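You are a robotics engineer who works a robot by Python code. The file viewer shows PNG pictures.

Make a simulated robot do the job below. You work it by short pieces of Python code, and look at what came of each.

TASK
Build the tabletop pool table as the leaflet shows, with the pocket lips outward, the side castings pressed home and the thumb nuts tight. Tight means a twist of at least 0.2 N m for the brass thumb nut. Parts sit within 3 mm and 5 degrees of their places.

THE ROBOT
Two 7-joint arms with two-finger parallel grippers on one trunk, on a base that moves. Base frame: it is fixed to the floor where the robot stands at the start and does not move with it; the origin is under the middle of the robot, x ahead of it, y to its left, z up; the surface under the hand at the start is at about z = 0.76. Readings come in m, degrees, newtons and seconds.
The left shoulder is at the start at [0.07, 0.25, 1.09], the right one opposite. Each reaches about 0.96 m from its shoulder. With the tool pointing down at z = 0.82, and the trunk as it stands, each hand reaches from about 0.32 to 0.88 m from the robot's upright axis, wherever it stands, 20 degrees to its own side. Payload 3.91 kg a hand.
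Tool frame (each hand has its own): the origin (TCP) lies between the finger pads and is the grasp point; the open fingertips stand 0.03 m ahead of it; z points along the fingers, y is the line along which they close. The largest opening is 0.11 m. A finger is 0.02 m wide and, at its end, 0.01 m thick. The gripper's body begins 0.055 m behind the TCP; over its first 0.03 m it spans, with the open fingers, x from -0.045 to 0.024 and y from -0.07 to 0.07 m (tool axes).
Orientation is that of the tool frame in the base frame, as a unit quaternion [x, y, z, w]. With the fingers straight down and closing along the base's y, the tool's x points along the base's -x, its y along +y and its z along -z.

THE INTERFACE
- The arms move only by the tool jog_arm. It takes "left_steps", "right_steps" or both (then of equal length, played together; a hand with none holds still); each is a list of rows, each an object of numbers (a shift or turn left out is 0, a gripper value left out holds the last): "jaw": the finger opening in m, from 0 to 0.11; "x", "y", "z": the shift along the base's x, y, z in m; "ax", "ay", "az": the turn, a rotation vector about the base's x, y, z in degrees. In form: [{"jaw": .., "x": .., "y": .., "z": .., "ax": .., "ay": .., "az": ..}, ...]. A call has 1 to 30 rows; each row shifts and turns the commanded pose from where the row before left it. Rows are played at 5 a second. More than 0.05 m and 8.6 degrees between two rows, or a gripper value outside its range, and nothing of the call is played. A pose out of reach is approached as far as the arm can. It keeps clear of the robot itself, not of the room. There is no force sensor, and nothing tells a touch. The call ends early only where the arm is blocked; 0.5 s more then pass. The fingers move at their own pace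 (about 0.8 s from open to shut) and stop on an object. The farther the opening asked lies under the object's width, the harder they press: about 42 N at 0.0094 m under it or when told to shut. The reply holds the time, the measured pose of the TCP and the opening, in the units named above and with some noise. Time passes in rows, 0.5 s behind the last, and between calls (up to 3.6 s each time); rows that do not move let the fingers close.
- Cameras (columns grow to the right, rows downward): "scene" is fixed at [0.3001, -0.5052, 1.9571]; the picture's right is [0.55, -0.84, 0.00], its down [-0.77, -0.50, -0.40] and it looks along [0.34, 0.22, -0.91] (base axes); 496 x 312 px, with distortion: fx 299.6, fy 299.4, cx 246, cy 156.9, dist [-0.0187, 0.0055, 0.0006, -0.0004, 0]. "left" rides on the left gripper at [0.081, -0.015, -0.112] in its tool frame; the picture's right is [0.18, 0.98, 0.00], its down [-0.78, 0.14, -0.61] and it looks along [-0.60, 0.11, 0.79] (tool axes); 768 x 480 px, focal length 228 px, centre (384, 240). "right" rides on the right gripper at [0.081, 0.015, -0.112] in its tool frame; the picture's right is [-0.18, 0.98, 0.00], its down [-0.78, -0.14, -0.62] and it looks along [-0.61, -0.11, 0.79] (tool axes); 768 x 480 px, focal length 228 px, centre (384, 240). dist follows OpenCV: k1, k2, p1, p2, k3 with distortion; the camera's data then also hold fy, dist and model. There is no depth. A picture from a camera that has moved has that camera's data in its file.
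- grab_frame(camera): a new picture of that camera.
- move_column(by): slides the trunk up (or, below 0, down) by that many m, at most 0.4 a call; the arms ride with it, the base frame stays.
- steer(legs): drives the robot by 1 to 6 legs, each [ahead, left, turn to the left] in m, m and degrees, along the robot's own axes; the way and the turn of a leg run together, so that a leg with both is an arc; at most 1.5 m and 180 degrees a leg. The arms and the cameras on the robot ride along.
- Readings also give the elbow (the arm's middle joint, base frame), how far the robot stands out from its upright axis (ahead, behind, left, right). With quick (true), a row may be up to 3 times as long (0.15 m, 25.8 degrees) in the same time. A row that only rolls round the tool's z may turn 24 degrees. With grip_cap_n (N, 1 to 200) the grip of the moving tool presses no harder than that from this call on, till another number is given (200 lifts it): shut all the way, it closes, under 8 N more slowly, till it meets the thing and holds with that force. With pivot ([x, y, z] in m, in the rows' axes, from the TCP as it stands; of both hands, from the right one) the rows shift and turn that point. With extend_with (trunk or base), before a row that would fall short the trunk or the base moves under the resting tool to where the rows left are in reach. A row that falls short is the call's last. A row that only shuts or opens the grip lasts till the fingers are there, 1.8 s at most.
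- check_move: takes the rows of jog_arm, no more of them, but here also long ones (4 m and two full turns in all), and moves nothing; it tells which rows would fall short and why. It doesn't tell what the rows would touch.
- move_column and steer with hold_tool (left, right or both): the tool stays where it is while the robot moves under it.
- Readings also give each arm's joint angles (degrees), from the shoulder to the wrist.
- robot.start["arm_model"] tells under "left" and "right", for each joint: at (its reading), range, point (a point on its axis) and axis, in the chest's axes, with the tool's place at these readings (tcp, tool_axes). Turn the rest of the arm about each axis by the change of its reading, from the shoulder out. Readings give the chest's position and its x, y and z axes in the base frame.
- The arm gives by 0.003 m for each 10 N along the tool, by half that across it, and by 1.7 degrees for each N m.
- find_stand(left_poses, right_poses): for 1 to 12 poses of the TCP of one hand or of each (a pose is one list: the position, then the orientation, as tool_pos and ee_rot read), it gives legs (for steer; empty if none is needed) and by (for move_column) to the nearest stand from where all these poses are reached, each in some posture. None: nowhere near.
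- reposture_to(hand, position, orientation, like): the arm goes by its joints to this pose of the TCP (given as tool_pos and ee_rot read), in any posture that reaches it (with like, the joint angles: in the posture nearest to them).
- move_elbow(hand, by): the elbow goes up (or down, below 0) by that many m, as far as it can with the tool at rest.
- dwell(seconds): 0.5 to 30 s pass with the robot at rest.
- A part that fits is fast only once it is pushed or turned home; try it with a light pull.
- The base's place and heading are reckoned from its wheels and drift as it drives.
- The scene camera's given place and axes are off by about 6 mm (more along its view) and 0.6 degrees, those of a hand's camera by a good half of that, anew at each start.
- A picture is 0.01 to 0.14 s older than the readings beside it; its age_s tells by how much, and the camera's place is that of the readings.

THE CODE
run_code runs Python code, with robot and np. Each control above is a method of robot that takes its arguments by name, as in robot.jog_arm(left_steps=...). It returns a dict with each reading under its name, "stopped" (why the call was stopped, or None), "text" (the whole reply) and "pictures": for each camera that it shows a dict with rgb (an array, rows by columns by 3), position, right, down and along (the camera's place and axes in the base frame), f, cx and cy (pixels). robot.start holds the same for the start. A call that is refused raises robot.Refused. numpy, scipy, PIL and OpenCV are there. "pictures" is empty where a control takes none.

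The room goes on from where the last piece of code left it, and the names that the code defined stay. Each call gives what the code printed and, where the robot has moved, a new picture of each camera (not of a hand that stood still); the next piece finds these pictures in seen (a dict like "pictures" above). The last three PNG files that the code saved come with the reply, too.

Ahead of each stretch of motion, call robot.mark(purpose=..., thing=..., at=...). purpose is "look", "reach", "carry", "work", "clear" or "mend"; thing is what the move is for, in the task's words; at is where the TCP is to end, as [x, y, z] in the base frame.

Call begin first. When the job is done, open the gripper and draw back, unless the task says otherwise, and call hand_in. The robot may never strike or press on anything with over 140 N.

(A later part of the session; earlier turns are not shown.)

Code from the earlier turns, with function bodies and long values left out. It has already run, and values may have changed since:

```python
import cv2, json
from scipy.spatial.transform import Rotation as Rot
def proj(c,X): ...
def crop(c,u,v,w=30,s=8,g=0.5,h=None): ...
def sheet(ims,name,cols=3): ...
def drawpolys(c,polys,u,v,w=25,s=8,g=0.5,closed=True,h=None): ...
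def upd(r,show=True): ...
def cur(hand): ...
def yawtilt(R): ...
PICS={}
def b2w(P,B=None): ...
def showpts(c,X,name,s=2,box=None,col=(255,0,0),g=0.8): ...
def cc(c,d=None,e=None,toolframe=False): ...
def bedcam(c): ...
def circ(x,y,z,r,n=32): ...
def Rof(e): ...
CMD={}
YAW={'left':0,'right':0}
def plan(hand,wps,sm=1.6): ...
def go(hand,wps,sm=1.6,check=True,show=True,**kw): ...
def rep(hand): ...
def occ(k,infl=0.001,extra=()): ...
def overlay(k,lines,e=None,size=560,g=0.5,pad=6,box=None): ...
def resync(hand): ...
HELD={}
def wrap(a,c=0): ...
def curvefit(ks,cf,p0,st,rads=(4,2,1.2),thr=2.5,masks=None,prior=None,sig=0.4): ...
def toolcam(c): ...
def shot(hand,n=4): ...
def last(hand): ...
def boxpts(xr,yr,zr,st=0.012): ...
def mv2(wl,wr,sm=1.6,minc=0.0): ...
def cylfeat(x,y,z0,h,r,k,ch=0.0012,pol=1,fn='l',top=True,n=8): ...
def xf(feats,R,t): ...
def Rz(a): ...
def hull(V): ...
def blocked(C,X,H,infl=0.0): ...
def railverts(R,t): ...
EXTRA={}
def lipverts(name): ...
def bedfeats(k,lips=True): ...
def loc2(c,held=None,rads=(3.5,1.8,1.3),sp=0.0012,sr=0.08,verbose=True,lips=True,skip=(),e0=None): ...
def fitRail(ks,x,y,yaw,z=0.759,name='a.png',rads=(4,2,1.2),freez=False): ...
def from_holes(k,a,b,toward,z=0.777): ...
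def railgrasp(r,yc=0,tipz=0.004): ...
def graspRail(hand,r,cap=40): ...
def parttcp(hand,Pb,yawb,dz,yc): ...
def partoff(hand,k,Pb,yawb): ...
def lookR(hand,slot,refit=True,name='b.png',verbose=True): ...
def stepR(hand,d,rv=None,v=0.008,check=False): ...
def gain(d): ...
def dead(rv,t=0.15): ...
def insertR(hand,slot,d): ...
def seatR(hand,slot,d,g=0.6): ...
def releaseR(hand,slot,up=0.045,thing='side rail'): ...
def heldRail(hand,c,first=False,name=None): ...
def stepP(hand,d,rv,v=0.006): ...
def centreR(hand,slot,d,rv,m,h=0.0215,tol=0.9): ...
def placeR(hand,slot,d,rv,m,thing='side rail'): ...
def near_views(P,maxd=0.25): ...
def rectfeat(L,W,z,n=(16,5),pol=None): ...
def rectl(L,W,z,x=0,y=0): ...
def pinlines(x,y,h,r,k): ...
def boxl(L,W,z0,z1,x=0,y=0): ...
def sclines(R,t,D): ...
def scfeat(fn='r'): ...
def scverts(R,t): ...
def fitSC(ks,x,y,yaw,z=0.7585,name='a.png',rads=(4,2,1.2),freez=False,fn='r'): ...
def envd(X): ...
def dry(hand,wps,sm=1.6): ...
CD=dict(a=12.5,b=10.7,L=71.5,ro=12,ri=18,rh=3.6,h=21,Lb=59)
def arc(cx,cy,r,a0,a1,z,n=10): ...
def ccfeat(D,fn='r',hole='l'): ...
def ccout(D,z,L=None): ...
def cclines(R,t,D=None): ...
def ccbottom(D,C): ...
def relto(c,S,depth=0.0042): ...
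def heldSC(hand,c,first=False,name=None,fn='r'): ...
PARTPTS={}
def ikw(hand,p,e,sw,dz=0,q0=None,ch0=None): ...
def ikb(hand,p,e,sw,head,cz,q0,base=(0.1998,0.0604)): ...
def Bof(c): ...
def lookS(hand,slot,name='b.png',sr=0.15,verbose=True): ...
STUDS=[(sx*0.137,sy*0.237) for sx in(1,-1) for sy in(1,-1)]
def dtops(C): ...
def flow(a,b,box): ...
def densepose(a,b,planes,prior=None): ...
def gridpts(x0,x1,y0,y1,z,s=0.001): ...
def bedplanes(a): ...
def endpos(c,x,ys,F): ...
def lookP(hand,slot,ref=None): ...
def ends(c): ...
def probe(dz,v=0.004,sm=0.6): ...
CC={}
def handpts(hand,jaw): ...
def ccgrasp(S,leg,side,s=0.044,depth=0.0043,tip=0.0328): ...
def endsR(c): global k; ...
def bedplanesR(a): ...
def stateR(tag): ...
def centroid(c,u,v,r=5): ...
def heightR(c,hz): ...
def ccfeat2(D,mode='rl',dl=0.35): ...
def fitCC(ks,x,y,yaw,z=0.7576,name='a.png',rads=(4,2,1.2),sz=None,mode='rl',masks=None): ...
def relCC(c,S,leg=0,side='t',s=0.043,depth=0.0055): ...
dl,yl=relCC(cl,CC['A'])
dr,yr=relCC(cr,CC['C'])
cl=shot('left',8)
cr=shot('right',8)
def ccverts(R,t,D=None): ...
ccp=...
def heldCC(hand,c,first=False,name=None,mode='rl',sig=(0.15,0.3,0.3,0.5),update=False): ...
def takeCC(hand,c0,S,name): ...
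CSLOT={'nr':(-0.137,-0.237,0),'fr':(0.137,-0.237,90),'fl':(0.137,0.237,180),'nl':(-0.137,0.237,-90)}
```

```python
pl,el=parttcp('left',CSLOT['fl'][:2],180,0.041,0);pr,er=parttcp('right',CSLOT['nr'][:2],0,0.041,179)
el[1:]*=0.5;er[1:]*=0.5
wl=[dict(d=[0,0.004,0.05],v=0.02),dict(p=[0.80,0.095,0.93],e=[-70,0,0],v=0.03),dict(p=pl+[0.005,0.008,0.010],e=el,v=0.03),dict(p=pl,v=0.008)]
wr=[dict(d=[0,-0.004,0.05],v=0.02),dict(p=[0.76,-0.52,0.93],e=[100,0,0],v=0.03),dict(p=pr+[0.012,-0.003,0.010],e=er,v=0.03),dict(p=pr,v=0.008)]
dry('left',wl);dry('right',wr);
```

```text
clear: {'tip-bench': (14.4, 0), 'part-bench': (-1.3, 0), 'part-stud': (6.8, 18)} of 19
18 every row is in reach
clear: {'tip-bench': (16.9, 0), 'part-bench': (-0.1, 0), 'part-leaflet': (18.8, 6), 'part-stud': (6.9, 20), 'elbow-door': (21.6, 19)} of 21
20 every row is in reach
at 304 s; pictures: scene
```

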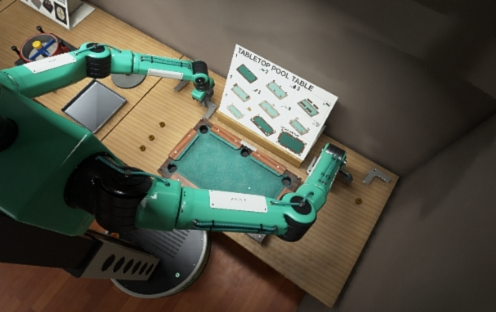

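```python
robot.mark(purpose='carry',thing='corner castings',at=list(pr))
mv2(wl,wr)
def lookC(hand,slot,name='b.png',sr=0.15,update=True,verbose=True):
    c=shot(hand,6);H=HELD[hand];heldCC(hand,c,update=update,sig=(0.3,0.6,0.3,0.3));k=loc2(c,ccverts(H['R'],H['t']),verbose=verbose,sr=sr);x,y,yaw=CSLOT[slot];d,rv=partoff(hand,k,(x,y),yaw)
    p,R=k['tp'];print('hole-stud',(d*1e3).round(2),'rot',rv.round(2),'tcp-cmd',((c['tool'][0]-CMD[hand][:3])*1e3).round(1))
    if name:
        L=cclines(R*H['R'],p+R.apply(H['t']));u,v=proj(k,p+R.apply([0,0,0.03]));im=drawpolys(k,L[:2]+[b2w(circ(x,y,z,0.003,12)) for z in(0,0.034)],u,v+10,100,3.6,0.7)
        sheet([im,showpts(k,c['uv'],None,1.15,g=0.7)[:720]],name,2)
    return d,rv
dL,rvL=lookC('left','fl','a.png');dR,rvR=lookC('right','nr','b.png')
```

```text
clear: {'tip-bench': (14.4, 0), 'part-bench': (-1.3, 0), 'part-stud': (6.8, 18)} of 19
clear: {'tip-bench': (16.9, 0), 'part-bench': (-0.1, 0), 'part-leaflet': (18.8, 6), 'part-stud': (6.9, 20), 'elbow-door': (21.6, 19)} of 21
left [0.6965 0.0261 0.9182] [-1.03 -0.12  0.23] gap 0.0231 | meas-cmd mm [1.3 0.4 0.8] deg [ 0.25  0.36 -0.34] | elb [0.594, 0.3827, 1.1544] q [61.9, 8.5, -91.6, 88.7, 62.0, -84.1, 76.4] t 308.9
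right [ 0.497  -0.4447  0.9198] [178.17   0.12  -0.57] gap 0.0228 | meas-cmd mm [-1.2  2.1  1.3] deg [ 0.23 -0.01 -0.26] | elb [0.2893, -0.583, 1.3885] q [37.8, 100.7, -90.0, 122.6, 64.5, -42.5, -140.2] t 308.9
hole in hand [-42.56  -1.49  48.59] change [ 0.06 -0.05 -0.07  0.03 -0.11  0.21] (0.25, 95)
loc 235 [0.13 0.02 0.11] [0.62 0.8  0.13] sd [0.22 0.1  0.32] mad 0.21 
hole-stud [ 1.39  1.21 41.6 ] rot [ 0.37  0.53 -0.43] tcp-cmd [1.3 0.4 0.8]
hole in hand [-43.71  -0.7   49.  ] change [ 0.68  0.04  0.09 -0.25 -0.99 -0.09] (0.18, 73)
loc 358 [-0.08 -0.08 -0.07] [ 1.   -2.16 -0.88] sd [0.21 0.08 0.27] mad 0.24 
hole-stud [ 0.39 -0.18 41.93] rot [-0.42  0.79 -0.22] tcp-cmd [-1.2  2.1  1.3]
at 309 s; pictures: scene, right, left, a.png, b.png
```

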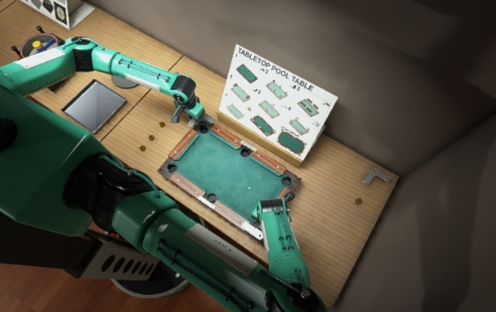

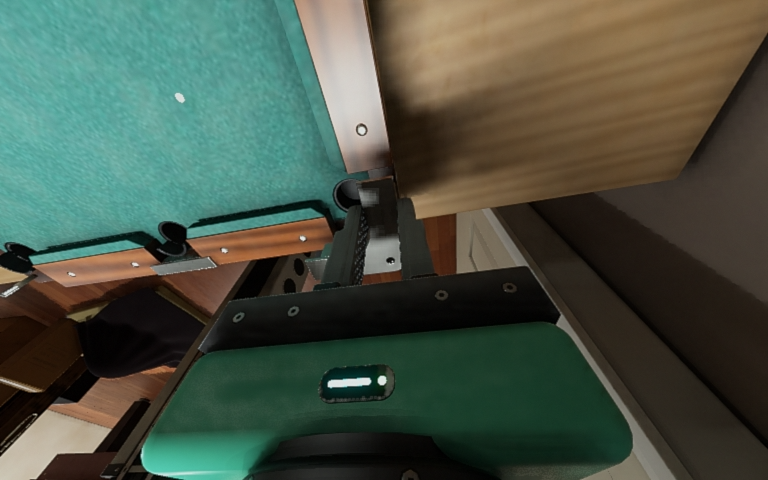

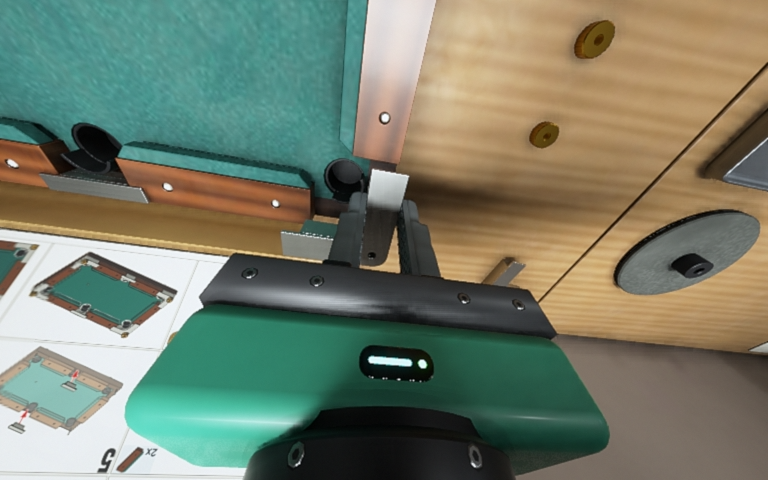

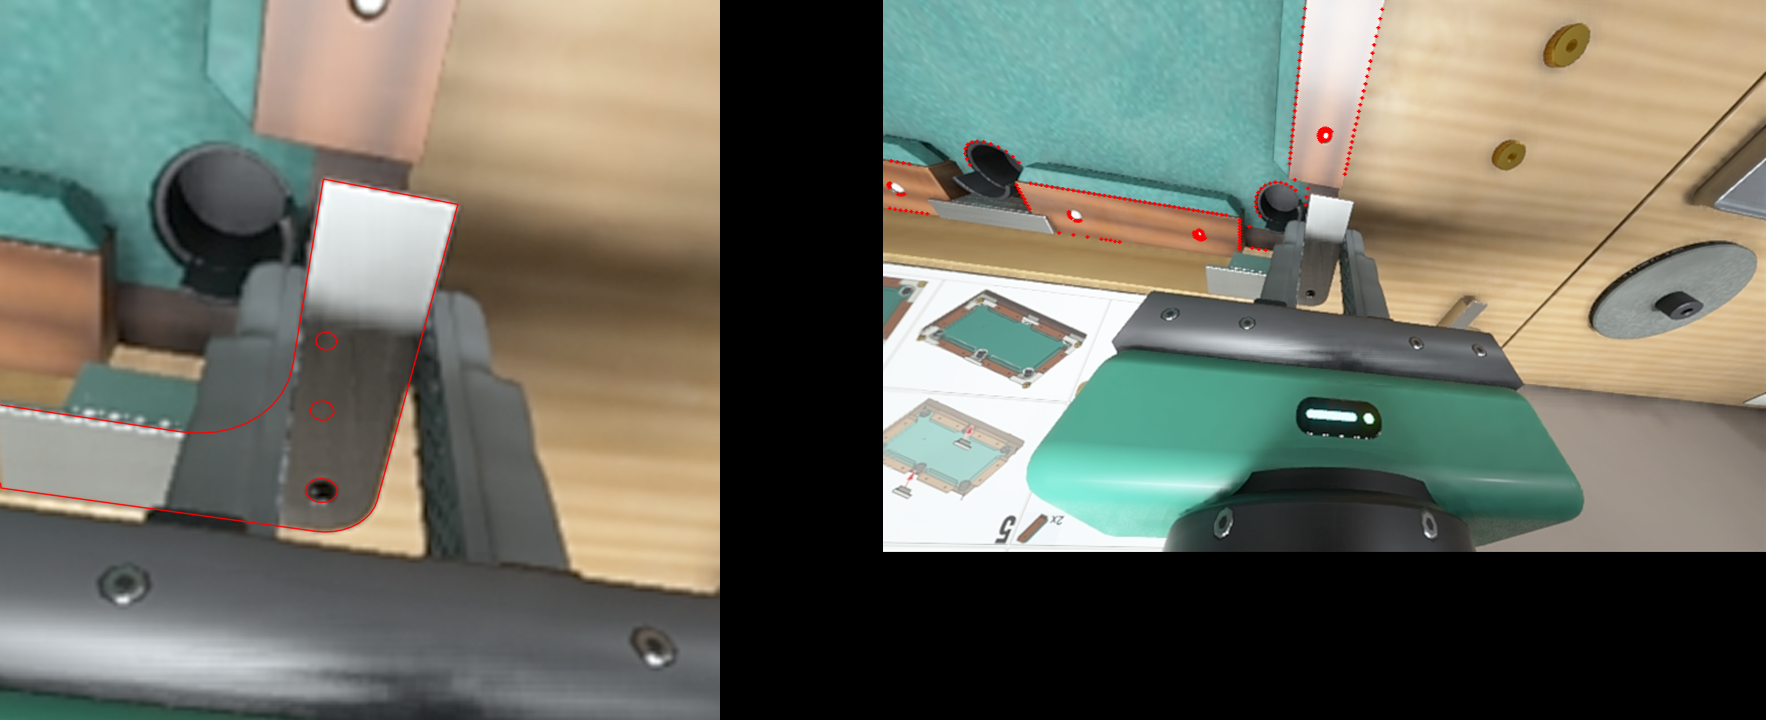

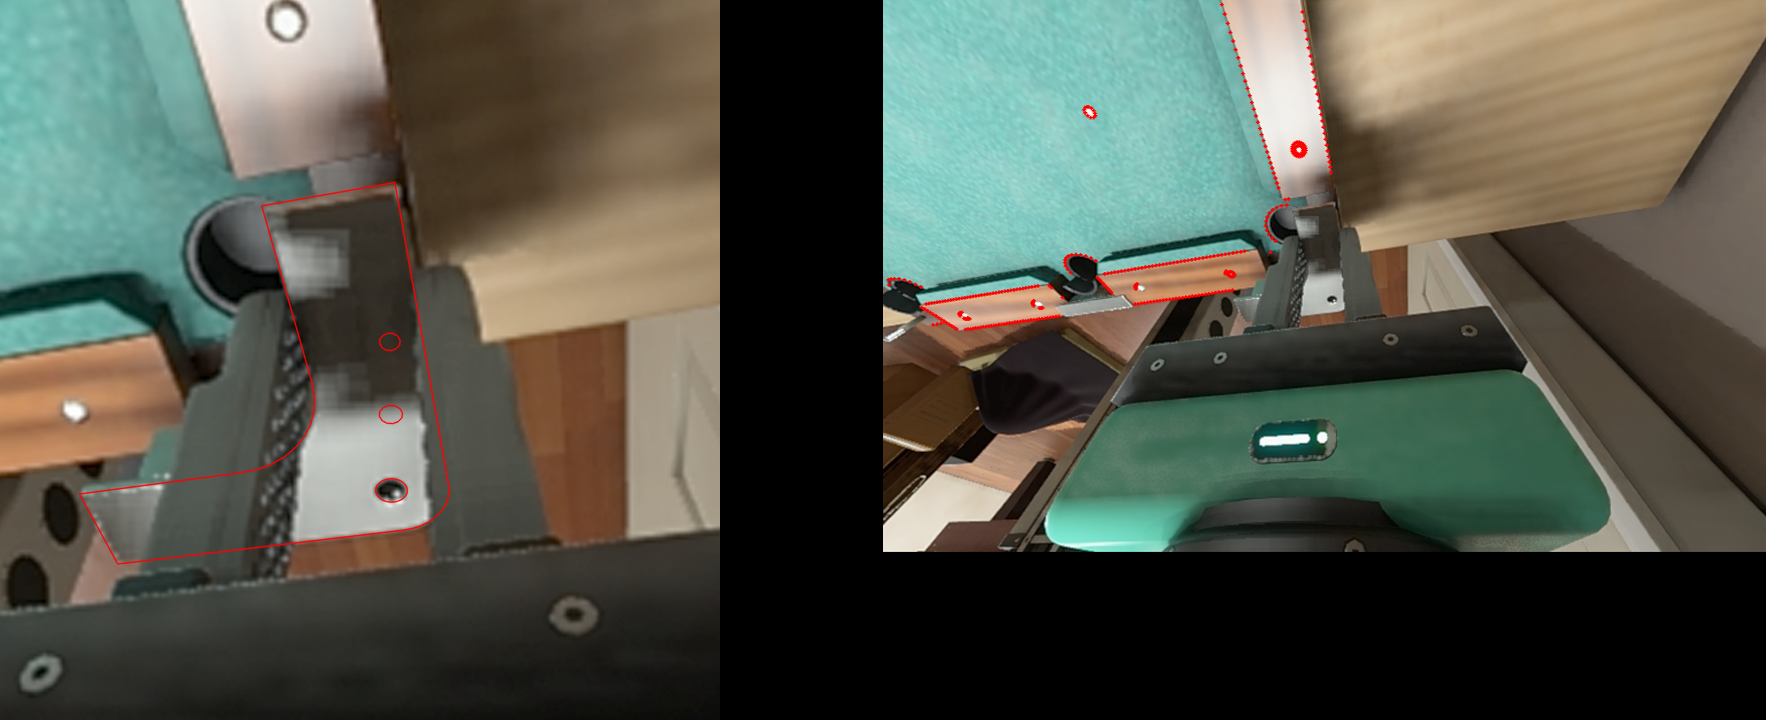

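```python
for h,b in(('left',(362,246,382,264)),('right',(382,252,399,268))): print(h,flow(HELD[h]['pic'],last(h),b))
sheet([crop(cc(c),u,v,14,12,0.7) for h,u,v in(('left',372,255),('right',390,260)) for c in(HELD[h]['pic'],last(h))],'a.png',4)
ims=[]
for (x,y) in STUDS:
    V=[v for v in near_views(b2w([x,y,0.02]),0.24) if 'e' in PICS[v[1]]];print((x,y),[(v[0],v[1]) for v in V][:14])
```

```text
left ([0.5, -0.10999999940395355], 0.798)
right ([-0.5, -0.20000000298023224], 0.849)
(0.137, 0.237) [(0.199, 'L52'), (0.204, 'L53'), (0.22, 'L98')]
(0.137, -0.237) [(0.138, 'R16'), (0.151, 'R15'), (0.152, 'R3'), (0.153, 'R14'), (0.155, 'R10'), (0.156, 'R11'), (0.162, 'R13'), (0.184, 'R17')]
(-0.137, 0.237) [(0.13, 'L14'), (0.147, 'L13'), (0.153, 'L12'), (0.178, 'L15')]
(-0.137, -0.237) [(0.125, 'R23'), (0.131, 'R64'), (0.137, 'R22'), (0.138, 'R21'), (0.143, 'R20'), (0.152, 'R59'), (0.168, 'R24'), (0.221, 'R108')]
at 309 s; pictures: a.png
```

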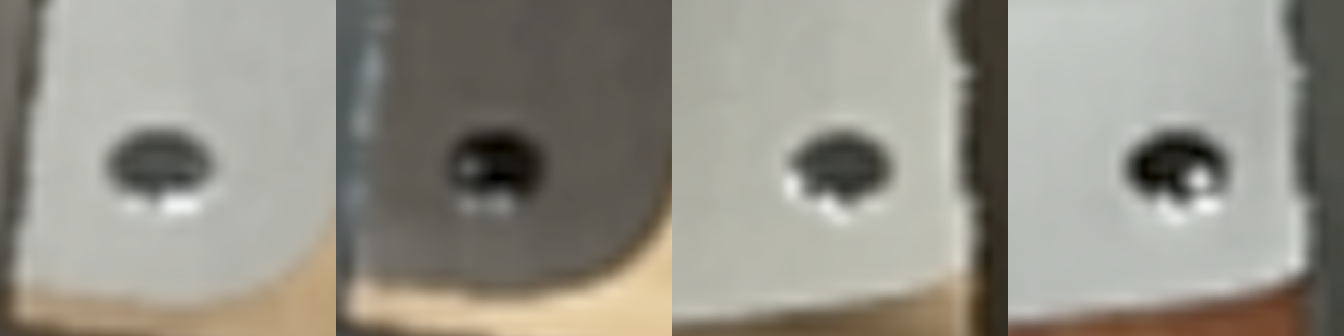

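```python
ims=[]
for (x,y),L in(((0.137,0.237),['L52','L53']),((0.137,-0.237),['R16','R3','R11','R17']),((-0.137,0.237),['L14','L15']),((-0.137,-0.237),['R23','R64','R59','R24'])):
    for n in L:
        k=bedcam(PICS[n]);F=cylfeat(x,y,0,0.034,0.003,k,top=False);lines=[f[0] for f in F]+[circ(x,y,0,0.003,16),circ(x,y,0.034,0.0022,16)]
        uv=proj(k,np.concatenate(lines));c=(uv.min(0)+uv.max(0))/2;w=max(np.ptp(uv,axis=0))/2+6
        im=drawpolys(k,lines,c[0],c[1],w,190/w,0.7);cv2.putText(im,n,(3,15),0,0.5,(255,255,0));ims.append(im)
sheet(ims,'a.png',4)
```

```text
at 309 s; pictures: a.png
```

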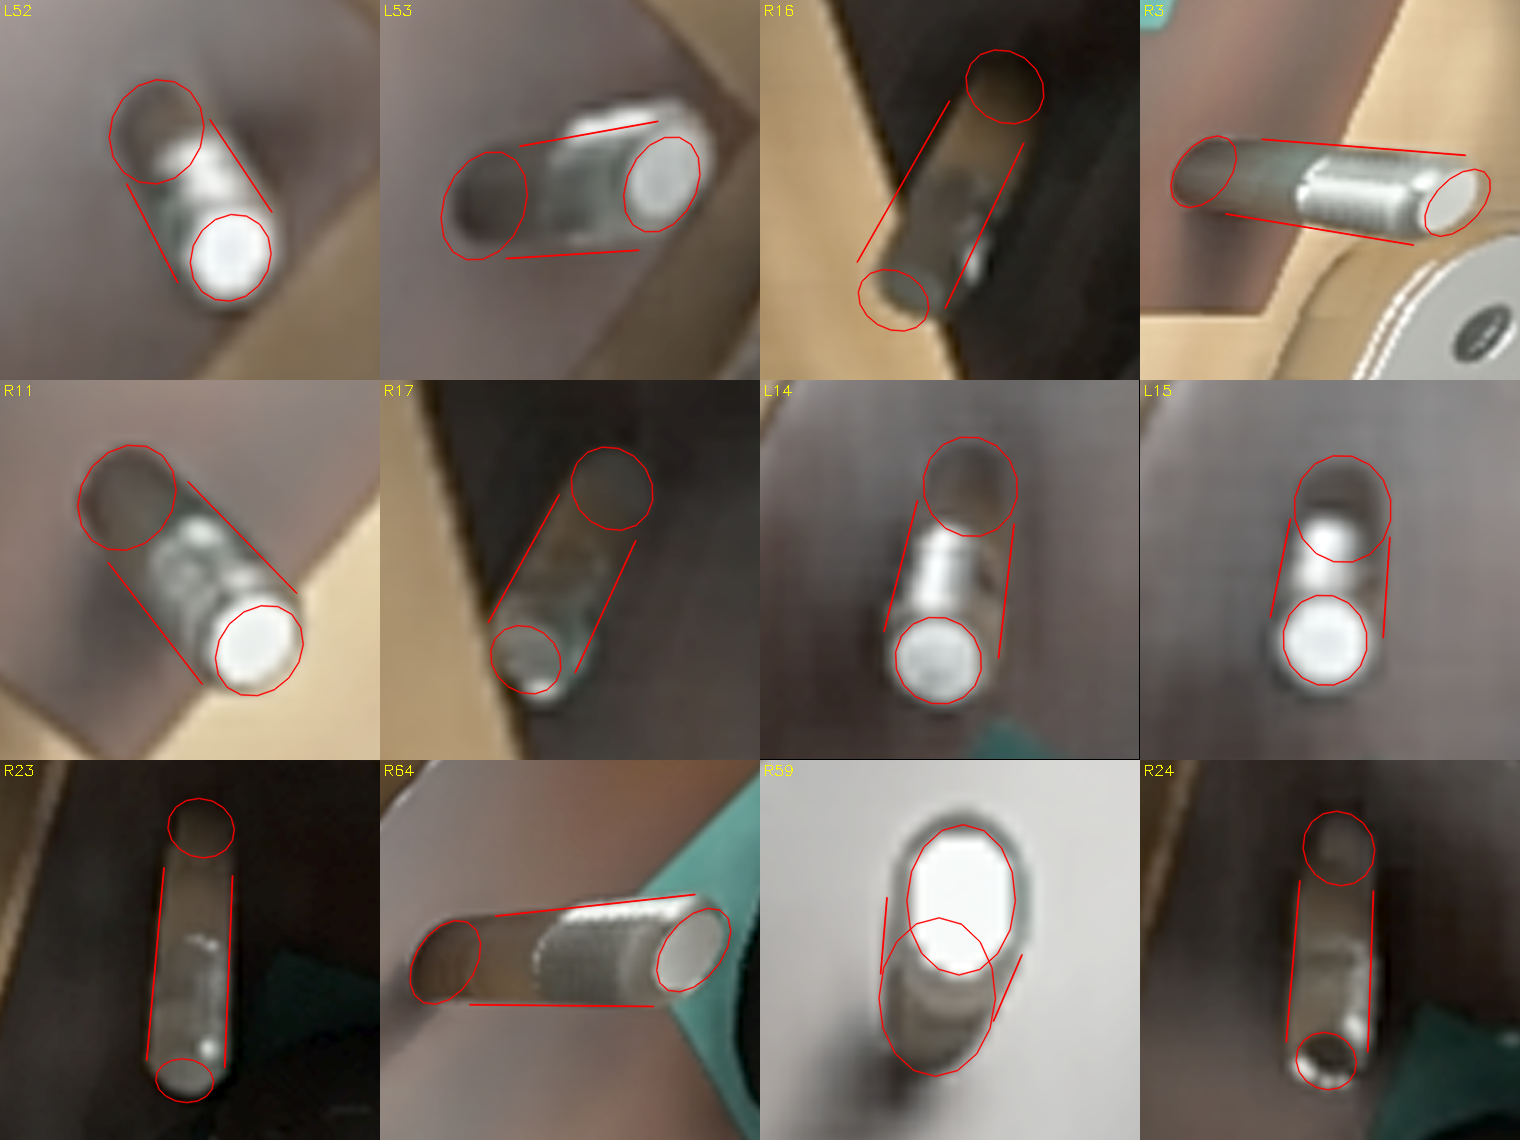

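```python
HR=HELD['right'];HR['R']=HR['anchor'][0];HR['t']=np.array([-0.04385,-0.00085,0.0491]);HR['anchor']=(HR['R'],HR['t'].copy())
HL=HELD['left'];HL['t']=(HL['t']+HL['anchor'][1])/2;HL['R']=HL['anchor'][0];HL['anchor']=(HL['R'],HL['t'].copy())
def offC(hand,slot): x,y,yaw=CSLOT[slot];return partoff(hand,cc(last(hand)),(x,y),yaw)
dL,rvL=offC('left','fl');dR,rvR=offC('right','nr');print(dL*1e3,rvL,dR*1e3,rvR)
def wstep(hand,d,rv=None,v=0.005):
    """waypoint: held part's origin by d, turning about it by rv"""
    resync(hand);w=dict(d=np.array(d,float),v=v)
    if rv is not None and np.any(rv):
        p,R=cur(hand);o=R.apply(HELD[hand]['t']);Q=Rot.from_rotvec(np.radians(rv));w['d']=w['d']+o-Q.apply(o)
        e=yawtilt(Q*Rof(CMD[hand][3:6])).astype(float);e[0]=wrap(e[0],CMD[hand][3]);w['e']=e
    return w
def go2(wl,wr,sm=1.0):
    out={h:plan(h,w,sm) for h,w in(('left',wl),('right',wr))};n=max(len(o[0]) for o in out.values())
    L,R=[out[h][0]+[{'x':0.0}]*(n-len(out[h][0])) for h in('left','right')]
    for i in range(0,n,30):
        r=upd(robot.jog_arm(left_steps=L[i:i+30],right_steps=R[i:i+30]),False)
        if r['stopped']: print(r['text']);raise RuntimeError('stopped')
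    for h in out: CMD[h]=out[h][1][-1].copy();YAW[h]=CMD[h][3];rep(h)
go2([wstep('left',[-0.75*dL[0],-0.75*dL[1],0.0365-dL[2]],dead(rvL,0.3))],[wstep('right',[-0.5*dR[0],-0.5*dR[1],0.0365-dR[2]],dead(rvR,0.3))])
dL,rvL=lookC('left','fl',None,update=False);dR,rvR=lookC('right','nr',None,update=False)
```

```text
[ 1.40730984  1.31123702 41.52177847] [ 0.40460758  0.63489214 -0.22631409] [ 0.25536539 -0.0227288  41.83128827] [-0.20922438 -0.21305863 -0.32337594]
left [0.6927 0.0264 0.9117] [-0.57  0.8   0.  ] gap 0.0231 | meas-cmd mm [-2.3  1.  -1.1] deg [ 0.08 -0.41  0.46] | elb [0.5935, 0.385, 1.1521] q [61.3, 8.8, -92.0, 89.4, 60.6, -83.5, 77.4] t 309.9
right [ 0.4987 -0.4468  0.9135] [178.51   0.12  -0.46] gap 0.0228 | meas-cmd mm [ 1.8 -2.3 -1. ] deg [-0.11  0.    0.08] | elb [0.292, -0.5838, 1.3842] q [37.5, 100.0, -90.3, 122.1, 64.1, -42.1, -140.3] t 309.9
hole in hand [-42.43  -1.47  48.58] change [ 0.14  0.1  -0.09  0.06  0.    0.22] (0.24, 90)
loc 223 [ 0.11  0.15 -0.02] [-0.14  0.44  1.  ] sd [0.21 0.1  0.32] mad 0.20 
hole-stud [-2.48  1.28 36.49] rot [ 0.15 -0.16  0.1 ] tcp-cmd [-2.3  1.  -1.1]
hole in hand [-43.33  -0.51  48.68] change [ 0.74  0.35  0.1  -0.08 -0.67  0.05] (0.21, 76)
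loc 349 [ 0.07 -0.05  0.08] [-0.57  0.05  0.36] sd [0.19 0.07 0.24] mad 0.24 
hole-stud [ 0.34 -0.25 36.79] rot [-0.17 -0.19  0.17] tcp-cmd [ 1.8 -2.3 -1. ]
at 310 s; pictures: scene, right, left
```

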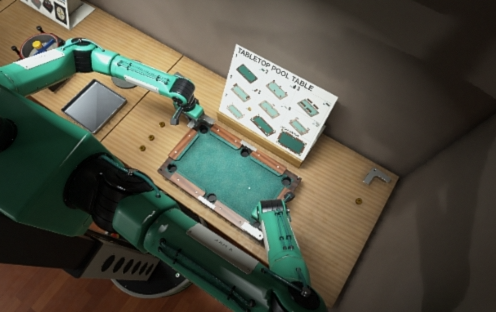

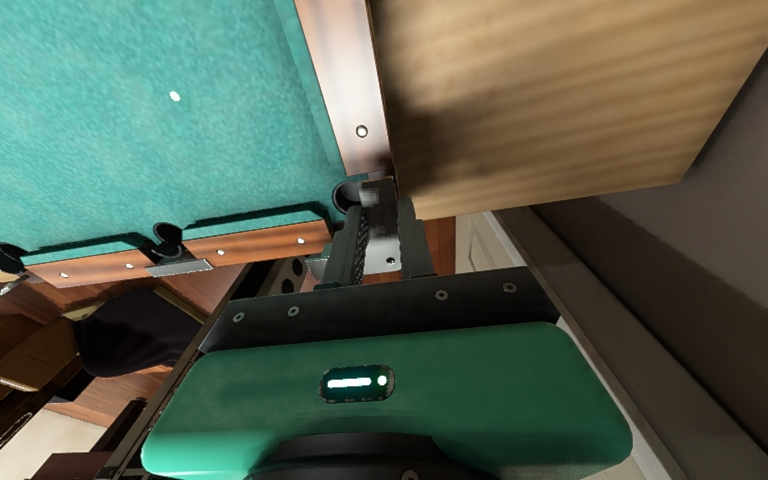

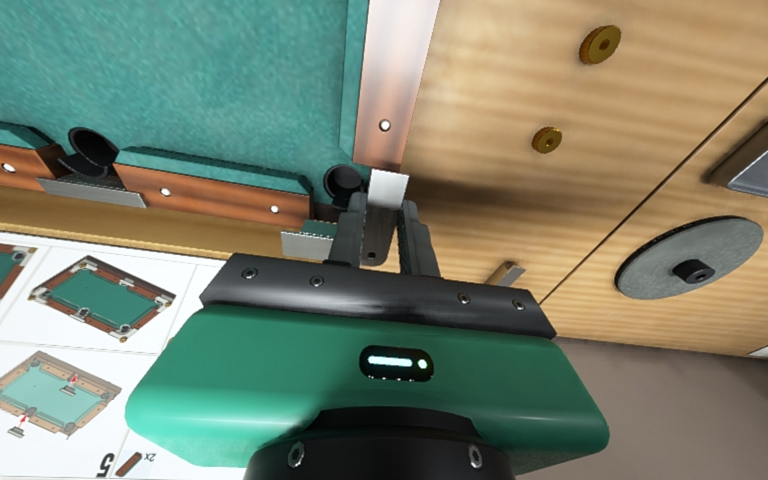

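```python
go2([wstep('left',[-0.7*dL[0],-0.7*dL[1],0])],[wstep('right',[-0.0001,0.0001,-0.012],v=0.004)])
dL,rvL=lookC('left','fl',None,update=False);dR,rvR=lookC('right','nr',None,update=False)
```

```text
left [0.6944 0.0257 0.912 ] [-0.57  0.8   0.  ] gap 0.0231 | meas-cmd mm [-0.   0.2  0.3] deg [ 0. -0. -0.] | elb [0.5925, 0.383, 1.1528] q [61.3, 8.6, -92.0, 89.1, 60.7, -83.4, 77.3] t 311.1
right [ 0.4975 -0.4454  0.902 ] [178.51   0.12  -0.34] gap 0.0228 | meas-cmd mm [-1.1  1.3  0.5] deg [-0.12  0.    0.  ] | elb [0.2985, -0.5819, 1.3758] q [36.8, 98.5, -90.8, 120.9, 62.6, -41.4, -139.1] t 311.1
hole in hand [-42.42  -1.48  48.57] change [ 0.12 -0.01 -0.16  0.03  0.09  0.1 ] (0.27, 92)
loc 219 [ 0.1   0.14 -0.04] [-0.39  0.21  0.43] sd [0.21 0.1  0.32] mad 0.22 
hole-stud [-1.02  0.33 36.22] rot [ 0.14 -0.16  0.08] tcp-cmd [-0.   0.2  0.3]
hole in hand [-43.33  -0.47  48.67] change [ 0.76  0.3   0.13 -0.46 -0.73  0.1 ] (0.17, 79)
loc 351 [ 0.09 -0.1   0.14] [ 0.67 -0.7   0.  ] sd [0.19 0.07 0.23] mad 0.26 
hole-stud [ 0.41  0.27 24.9 ] rot [-0.27 -0.23  0.22] tcp-cmd [-1.1  1.3  0.5]
at 311 s; pictures: scene, right
```

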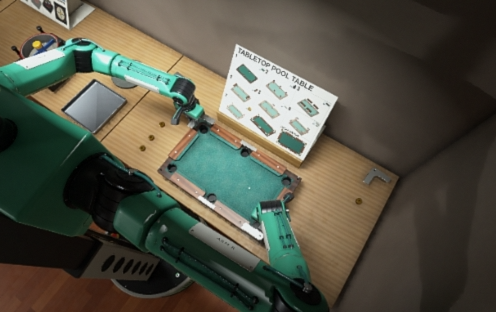

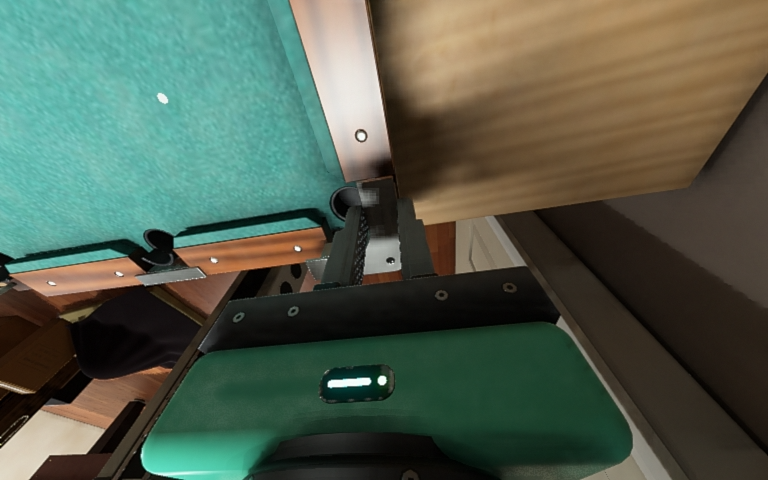

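```python
wl=[wstep('left',[0.0006,-0.0002,-0.001],v=0.002),dict(d=[0,0,-0.011],v=0.004)]
wr=[wstep('right',[0,0,0.004-dR[2]],v=0.005)]
go2(wl,wr)
dL,rvL=lookC('left','fl','a.png',update=False);dR,rvR=lookC('right','nr','b.png',update=False)
```

```text
left [0.6951 0.0233 0.8986] [-0.57  0.8   0.12] gap 0.0228 | meas-cmd mm [ 0.1 -2.2 -1.4] deg [ 0.12 -0.   -0.  ] | elb [0.5915, 0.3805, 1.1479] q [60.5, 8.1, -92.3, 87.4, 60.0, -82.4, 76.5] t 312.6
right [ 0.4987 -0.4466  0.8803] [178.51   0.24  -0.46] gap 0.0228 | meas-cmd mm [ 1.2 -1.2 -0.8] deg [0.12 0.11 0.  ] | elb [0.3102, -0.5834, 1.3625] q [35.6, 95.9, -91.7, 118.2, 60.8, -39.7, -137.8] t 312.6
hole in hand [-42.43  -1.4   48.44] change [ 0.16 -0.06 -0.19 -0.16 -0.05  0.02] (0.21, 90)
loc 211 [0.06 0.14 0.  ] [1.1  1.72 2.01] sd [0.18 0.09 0.3 ] mad 0.22 
hole-stud [ 1.17 -0.47 24.41] rot [ 0.21 -0.17  0.13] tcp-cmd [ 0.1 -2.2 -1.4]
hole in hand [-44.2   -0.82  49.03] change [-0.26  0.13  0.14 -0.54 -0.28  0.36] (0.19, 76)
loc 339 [ 0.07 -0.16  0.09] [ 0.11 -0.34 -0.43] sd [0.16 0.07 0.2 ] mad 0.30 
hole-stud [ 1.01 -0.45  2.81] rot [-0.17 -0.17  0.18] tcp-cmd [ 1.2 -1.2 -0.8]
at 313 s; pictures: scene, right, left, a.png, b.png
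```

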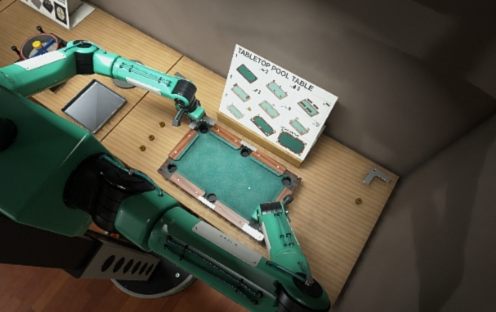

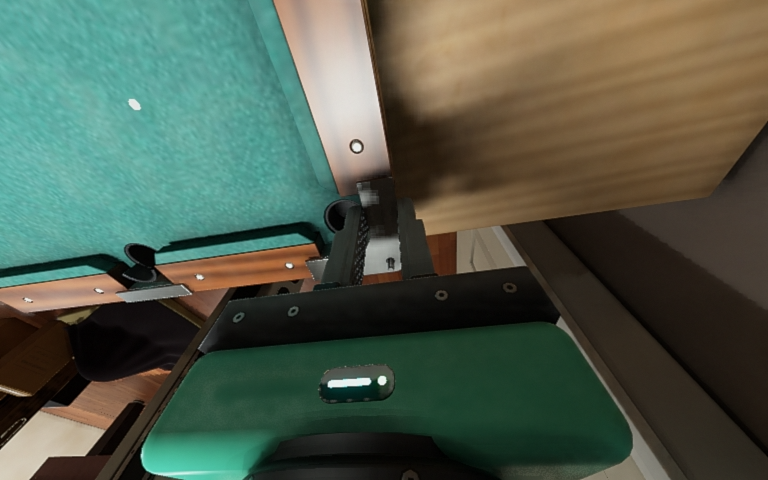

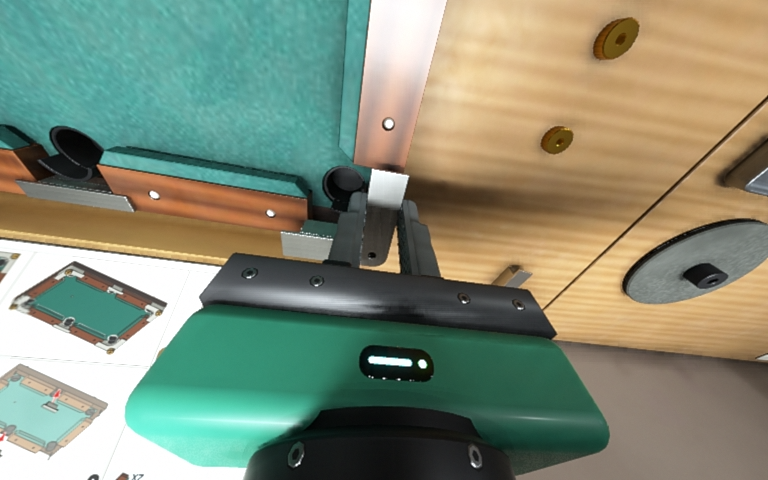

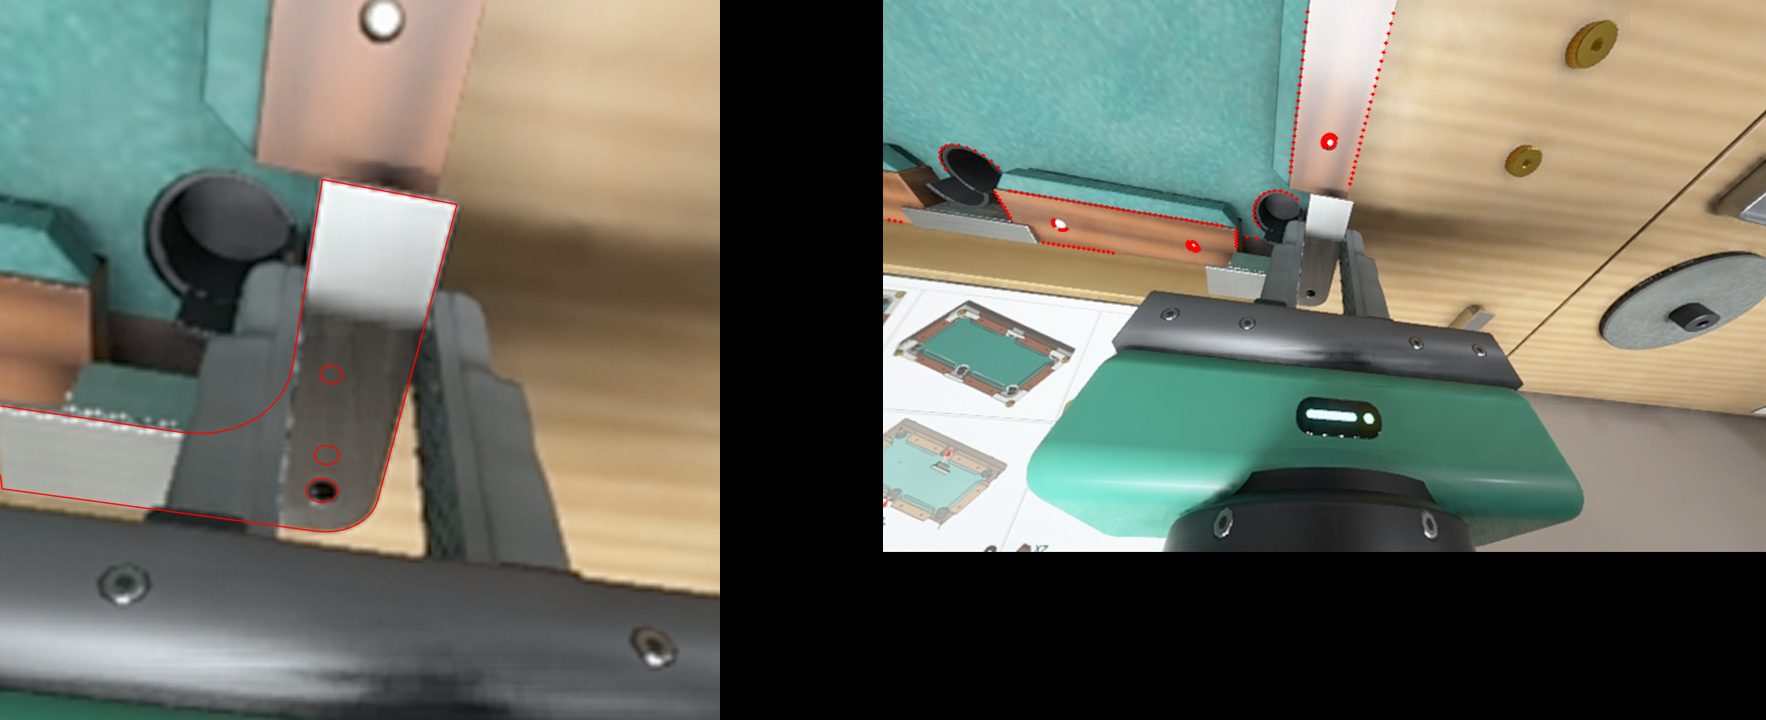

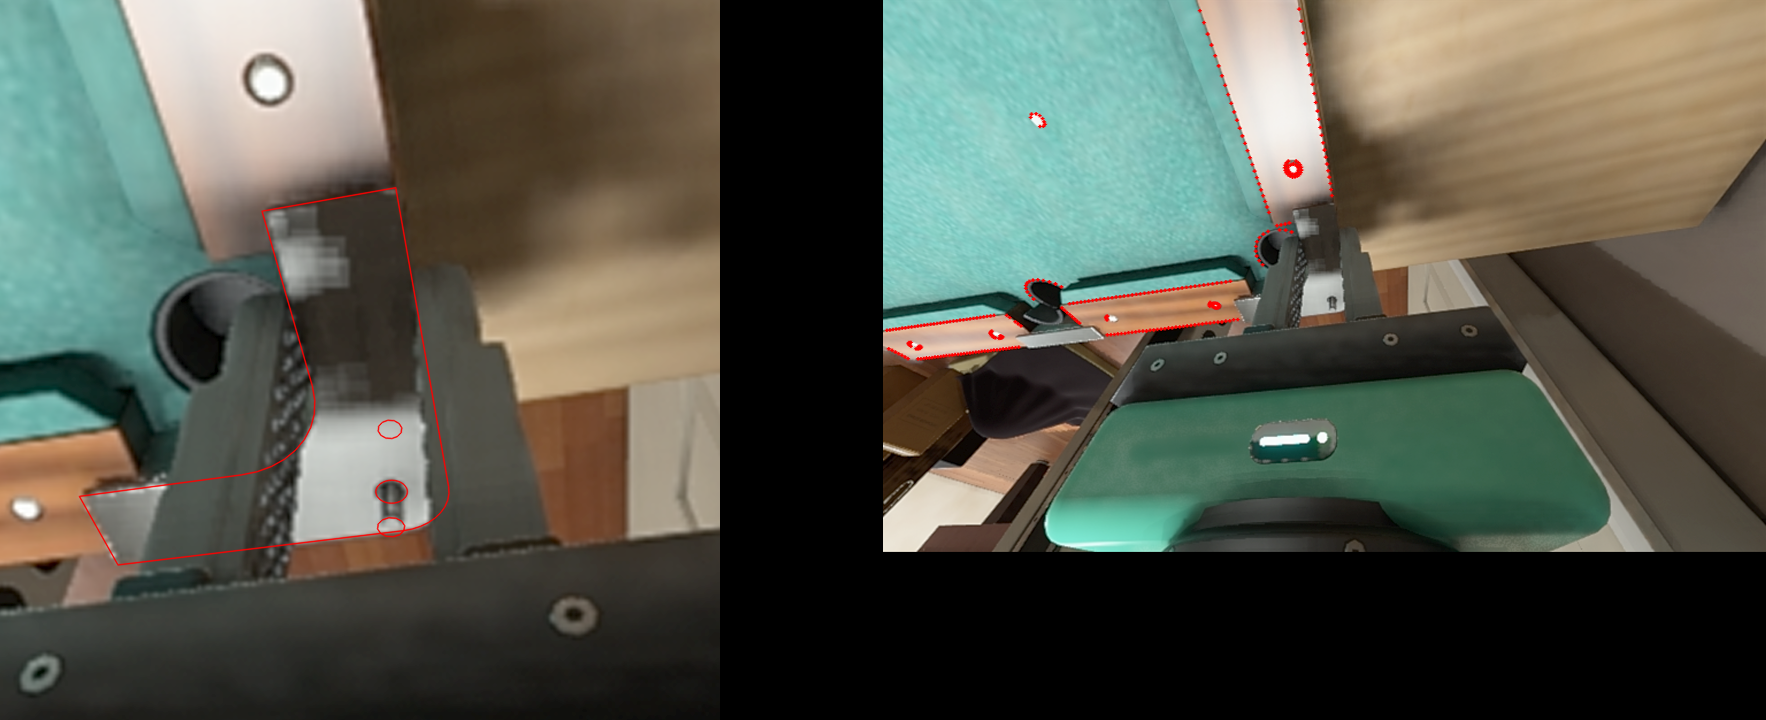

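```python
wl=[wstep('left',[-0.0004,0.0002,0.0035-dL[2]],v=0.005)]
wr=[wstep('right',[-0.0003,0.0001,-dR[2]-0.001],v=0.004)]
go2(wl,wr)
dL,rvL=lookC('left','fl','a.png',update=False);dR,rvR=lookC('right','nr',None,update=False)
```

```text
left [0.6959 0.0264 0.8768] [-0.57  0.8   0.  ] gap 0.0228 | meas-cmd mm [ 1.2  2.9 -0.9] deg [-0.12 -0.   -0.  ] | elb [0.5844, 0.3765, 1.1362] q [58.8, 7.8, -93.1, 85.3, 58.6, -80.6, 75.6] t 314.2
right [ 0.4991 -0.4456  0.8784] [178.51   0.    -0.34] gap 0.0228 | meas-cmd mm [0.7 0.9 1.9] deg [-0.12 -0.23  0.  ] | elb [0.3125, -0.584, 1.3597] q [35.5, 95.6, -91.9, 118.2, 60.1, -39.5, -137.2] t 314.2
hole in hand [-42.12  -1.4   48.49] change [ 0.42  0.   -0.24  0.    0.09  0.02] (0.2, 93)
loc 200 [ 0.16  0.13 -0.01] [-0.83 -0.52  2.2 ] sd [0.16 0.07 0.26] mad 0.23 
hole-stud [0.05 0.36 2.8 ] rot [ 0.19 -0.17  0.11] tcp-cmd [ 1.2  2.9 -0.9]
hole in hand [-44.19  -0.82  49.08] change [-0.28  0.12  0.1  -0.57 -0.18  0.36] (0.17, 70)
loc 336 [ 0.06 -0.12  0.08] [-0.54 -1.03 -0.22] sd [0.17 0.07 0.2 ] mad 0.30 
hole-stud [ 0.93 -0.24  0.97] rot [-0.3  -0.36  0.17] tcp-cmd [0.7 0.9 1.9]
at 314 s; pictures: scene, left, a.png
```

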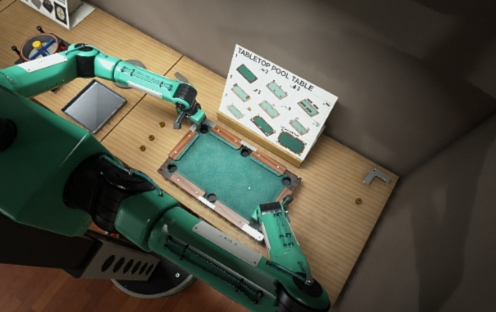

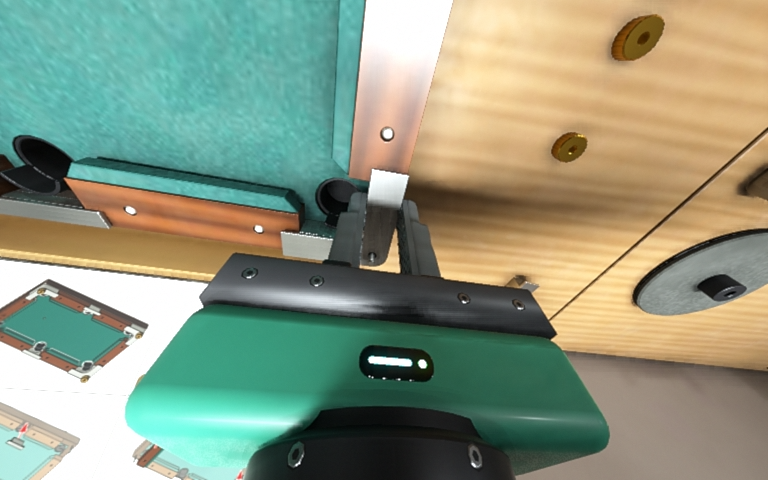

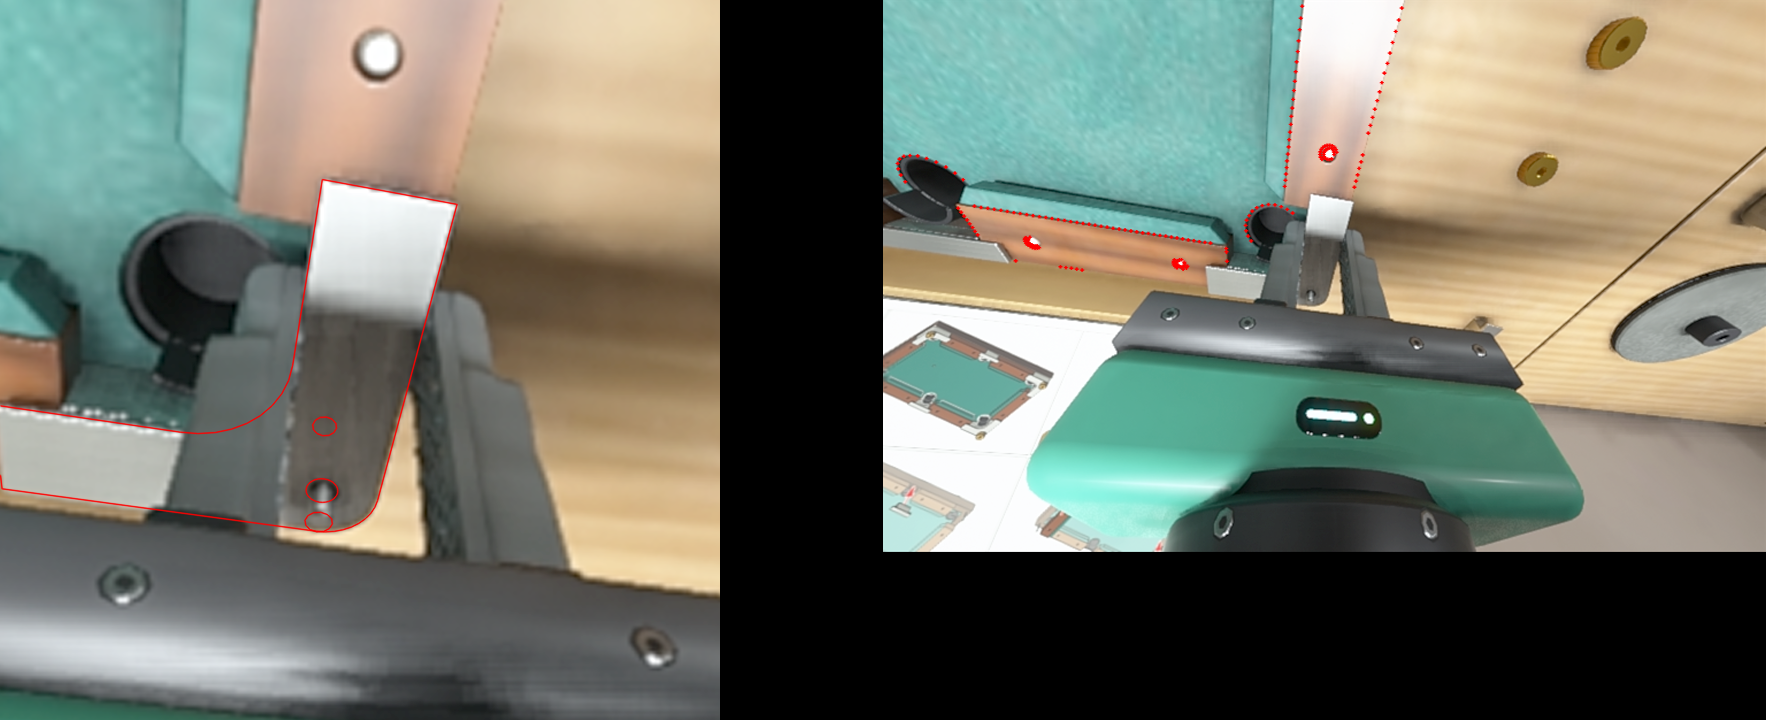

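```python
go('left',[wstep('left',[0.0002,-0.0002,-dL[2]-0.0012],v=0.004)],sm=1.0,check=False)
dL,rvL=lookC('left','fl',None,update=False)
robot.mark(purpose='clear',thing='corner castings',at=list(cur('left')[0]+[0,0,0.04]))
r=upd(robot.jog_arm(left_steps=[{'jaw':0.044}],right_steps=[{'jaw':0.044}]),False)
def placedC(hand,slot,name):
    CMD[hand][6]=0.044 if CMD[hand][6]<0.01 else CMD[hand][6];PARTPTS[hand]=None;x,y,yaw=CSLOT[slot];EXTRA['cc'+slot]=dict(verts=ccverts(Rz(yaw),np.array([x,y,0])))
    c=shot(hand,8);loc2(c,sr=0.15);kb=bedcam(c);M=occ(cc(c),0.001);cv2.fillConvexPoly(M,cv2.convexHull(np.round(proj(kb,np.concatenate([circ(x,y,0.021,0.0045),circ(x,y,0.034,0.004)]))).astype(np.int32)),1)
    q=fitCC([kb],x,y,yaw,z=0,name=name,rads=(2.5,1.5),masks=[M]);print('off',((q[:3]-[x,y,0])*1e3).round(2),round(q[3]-yaw,2))
placedC('left','fl','a.png');placedC('right','nr','b.png')
```

```text
left [0.6952 0.0238 0.8755] [-0.57  0.92  0.  ] gap 0.0228 | meas-cmd mm [-0.9 -2.4  2.7] deg [ 0.   -0.12 -0.  ] | elb [0.5834, 0.3765, 1.1393] q [58.6, 7.7, -93.2, 85.0, 58.5, -80.4, 75.5] t 315.1
hole in hand [-42.19  -1.39  48.49] change [ 0.36  0.02 -0.22 -0.04  0.06  0.04] (0.21, 91)
loc 194 [0.16 0.11 0.  ] [-0.24  1.6   1.24] sd [0.15 0.07 0.25] mad 0.19 
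hole-stud [ 0.05 -0.1   0.65] rot [ 0.19 -0.31  0.12] tcp-cmd [-0.9 -2.4  2.7]
loc 197 [0.07 0.08 0.01] [-1.02  0.08  0.61] sd [0.15 0.07 0.24] mad 0.19 
corner casting rl [137.12 236.74 179.91  -0.36] (0.27, 102)
off [ 0.12 -0.26 -0.36] -0.09
loc 327 [ 0.09 -0.07  0.12] [ 1.12 -1.54 -0.23] sd [0.14 0.07 0.19] mad 0.32 
corner casting rl [-136.47 -236.82   -0.02    0.72] (0.21, 104)
off [0.53 0.18 0.72] -0.02
at 317 s; pictures: scene, right, left, a.png, b.png
```

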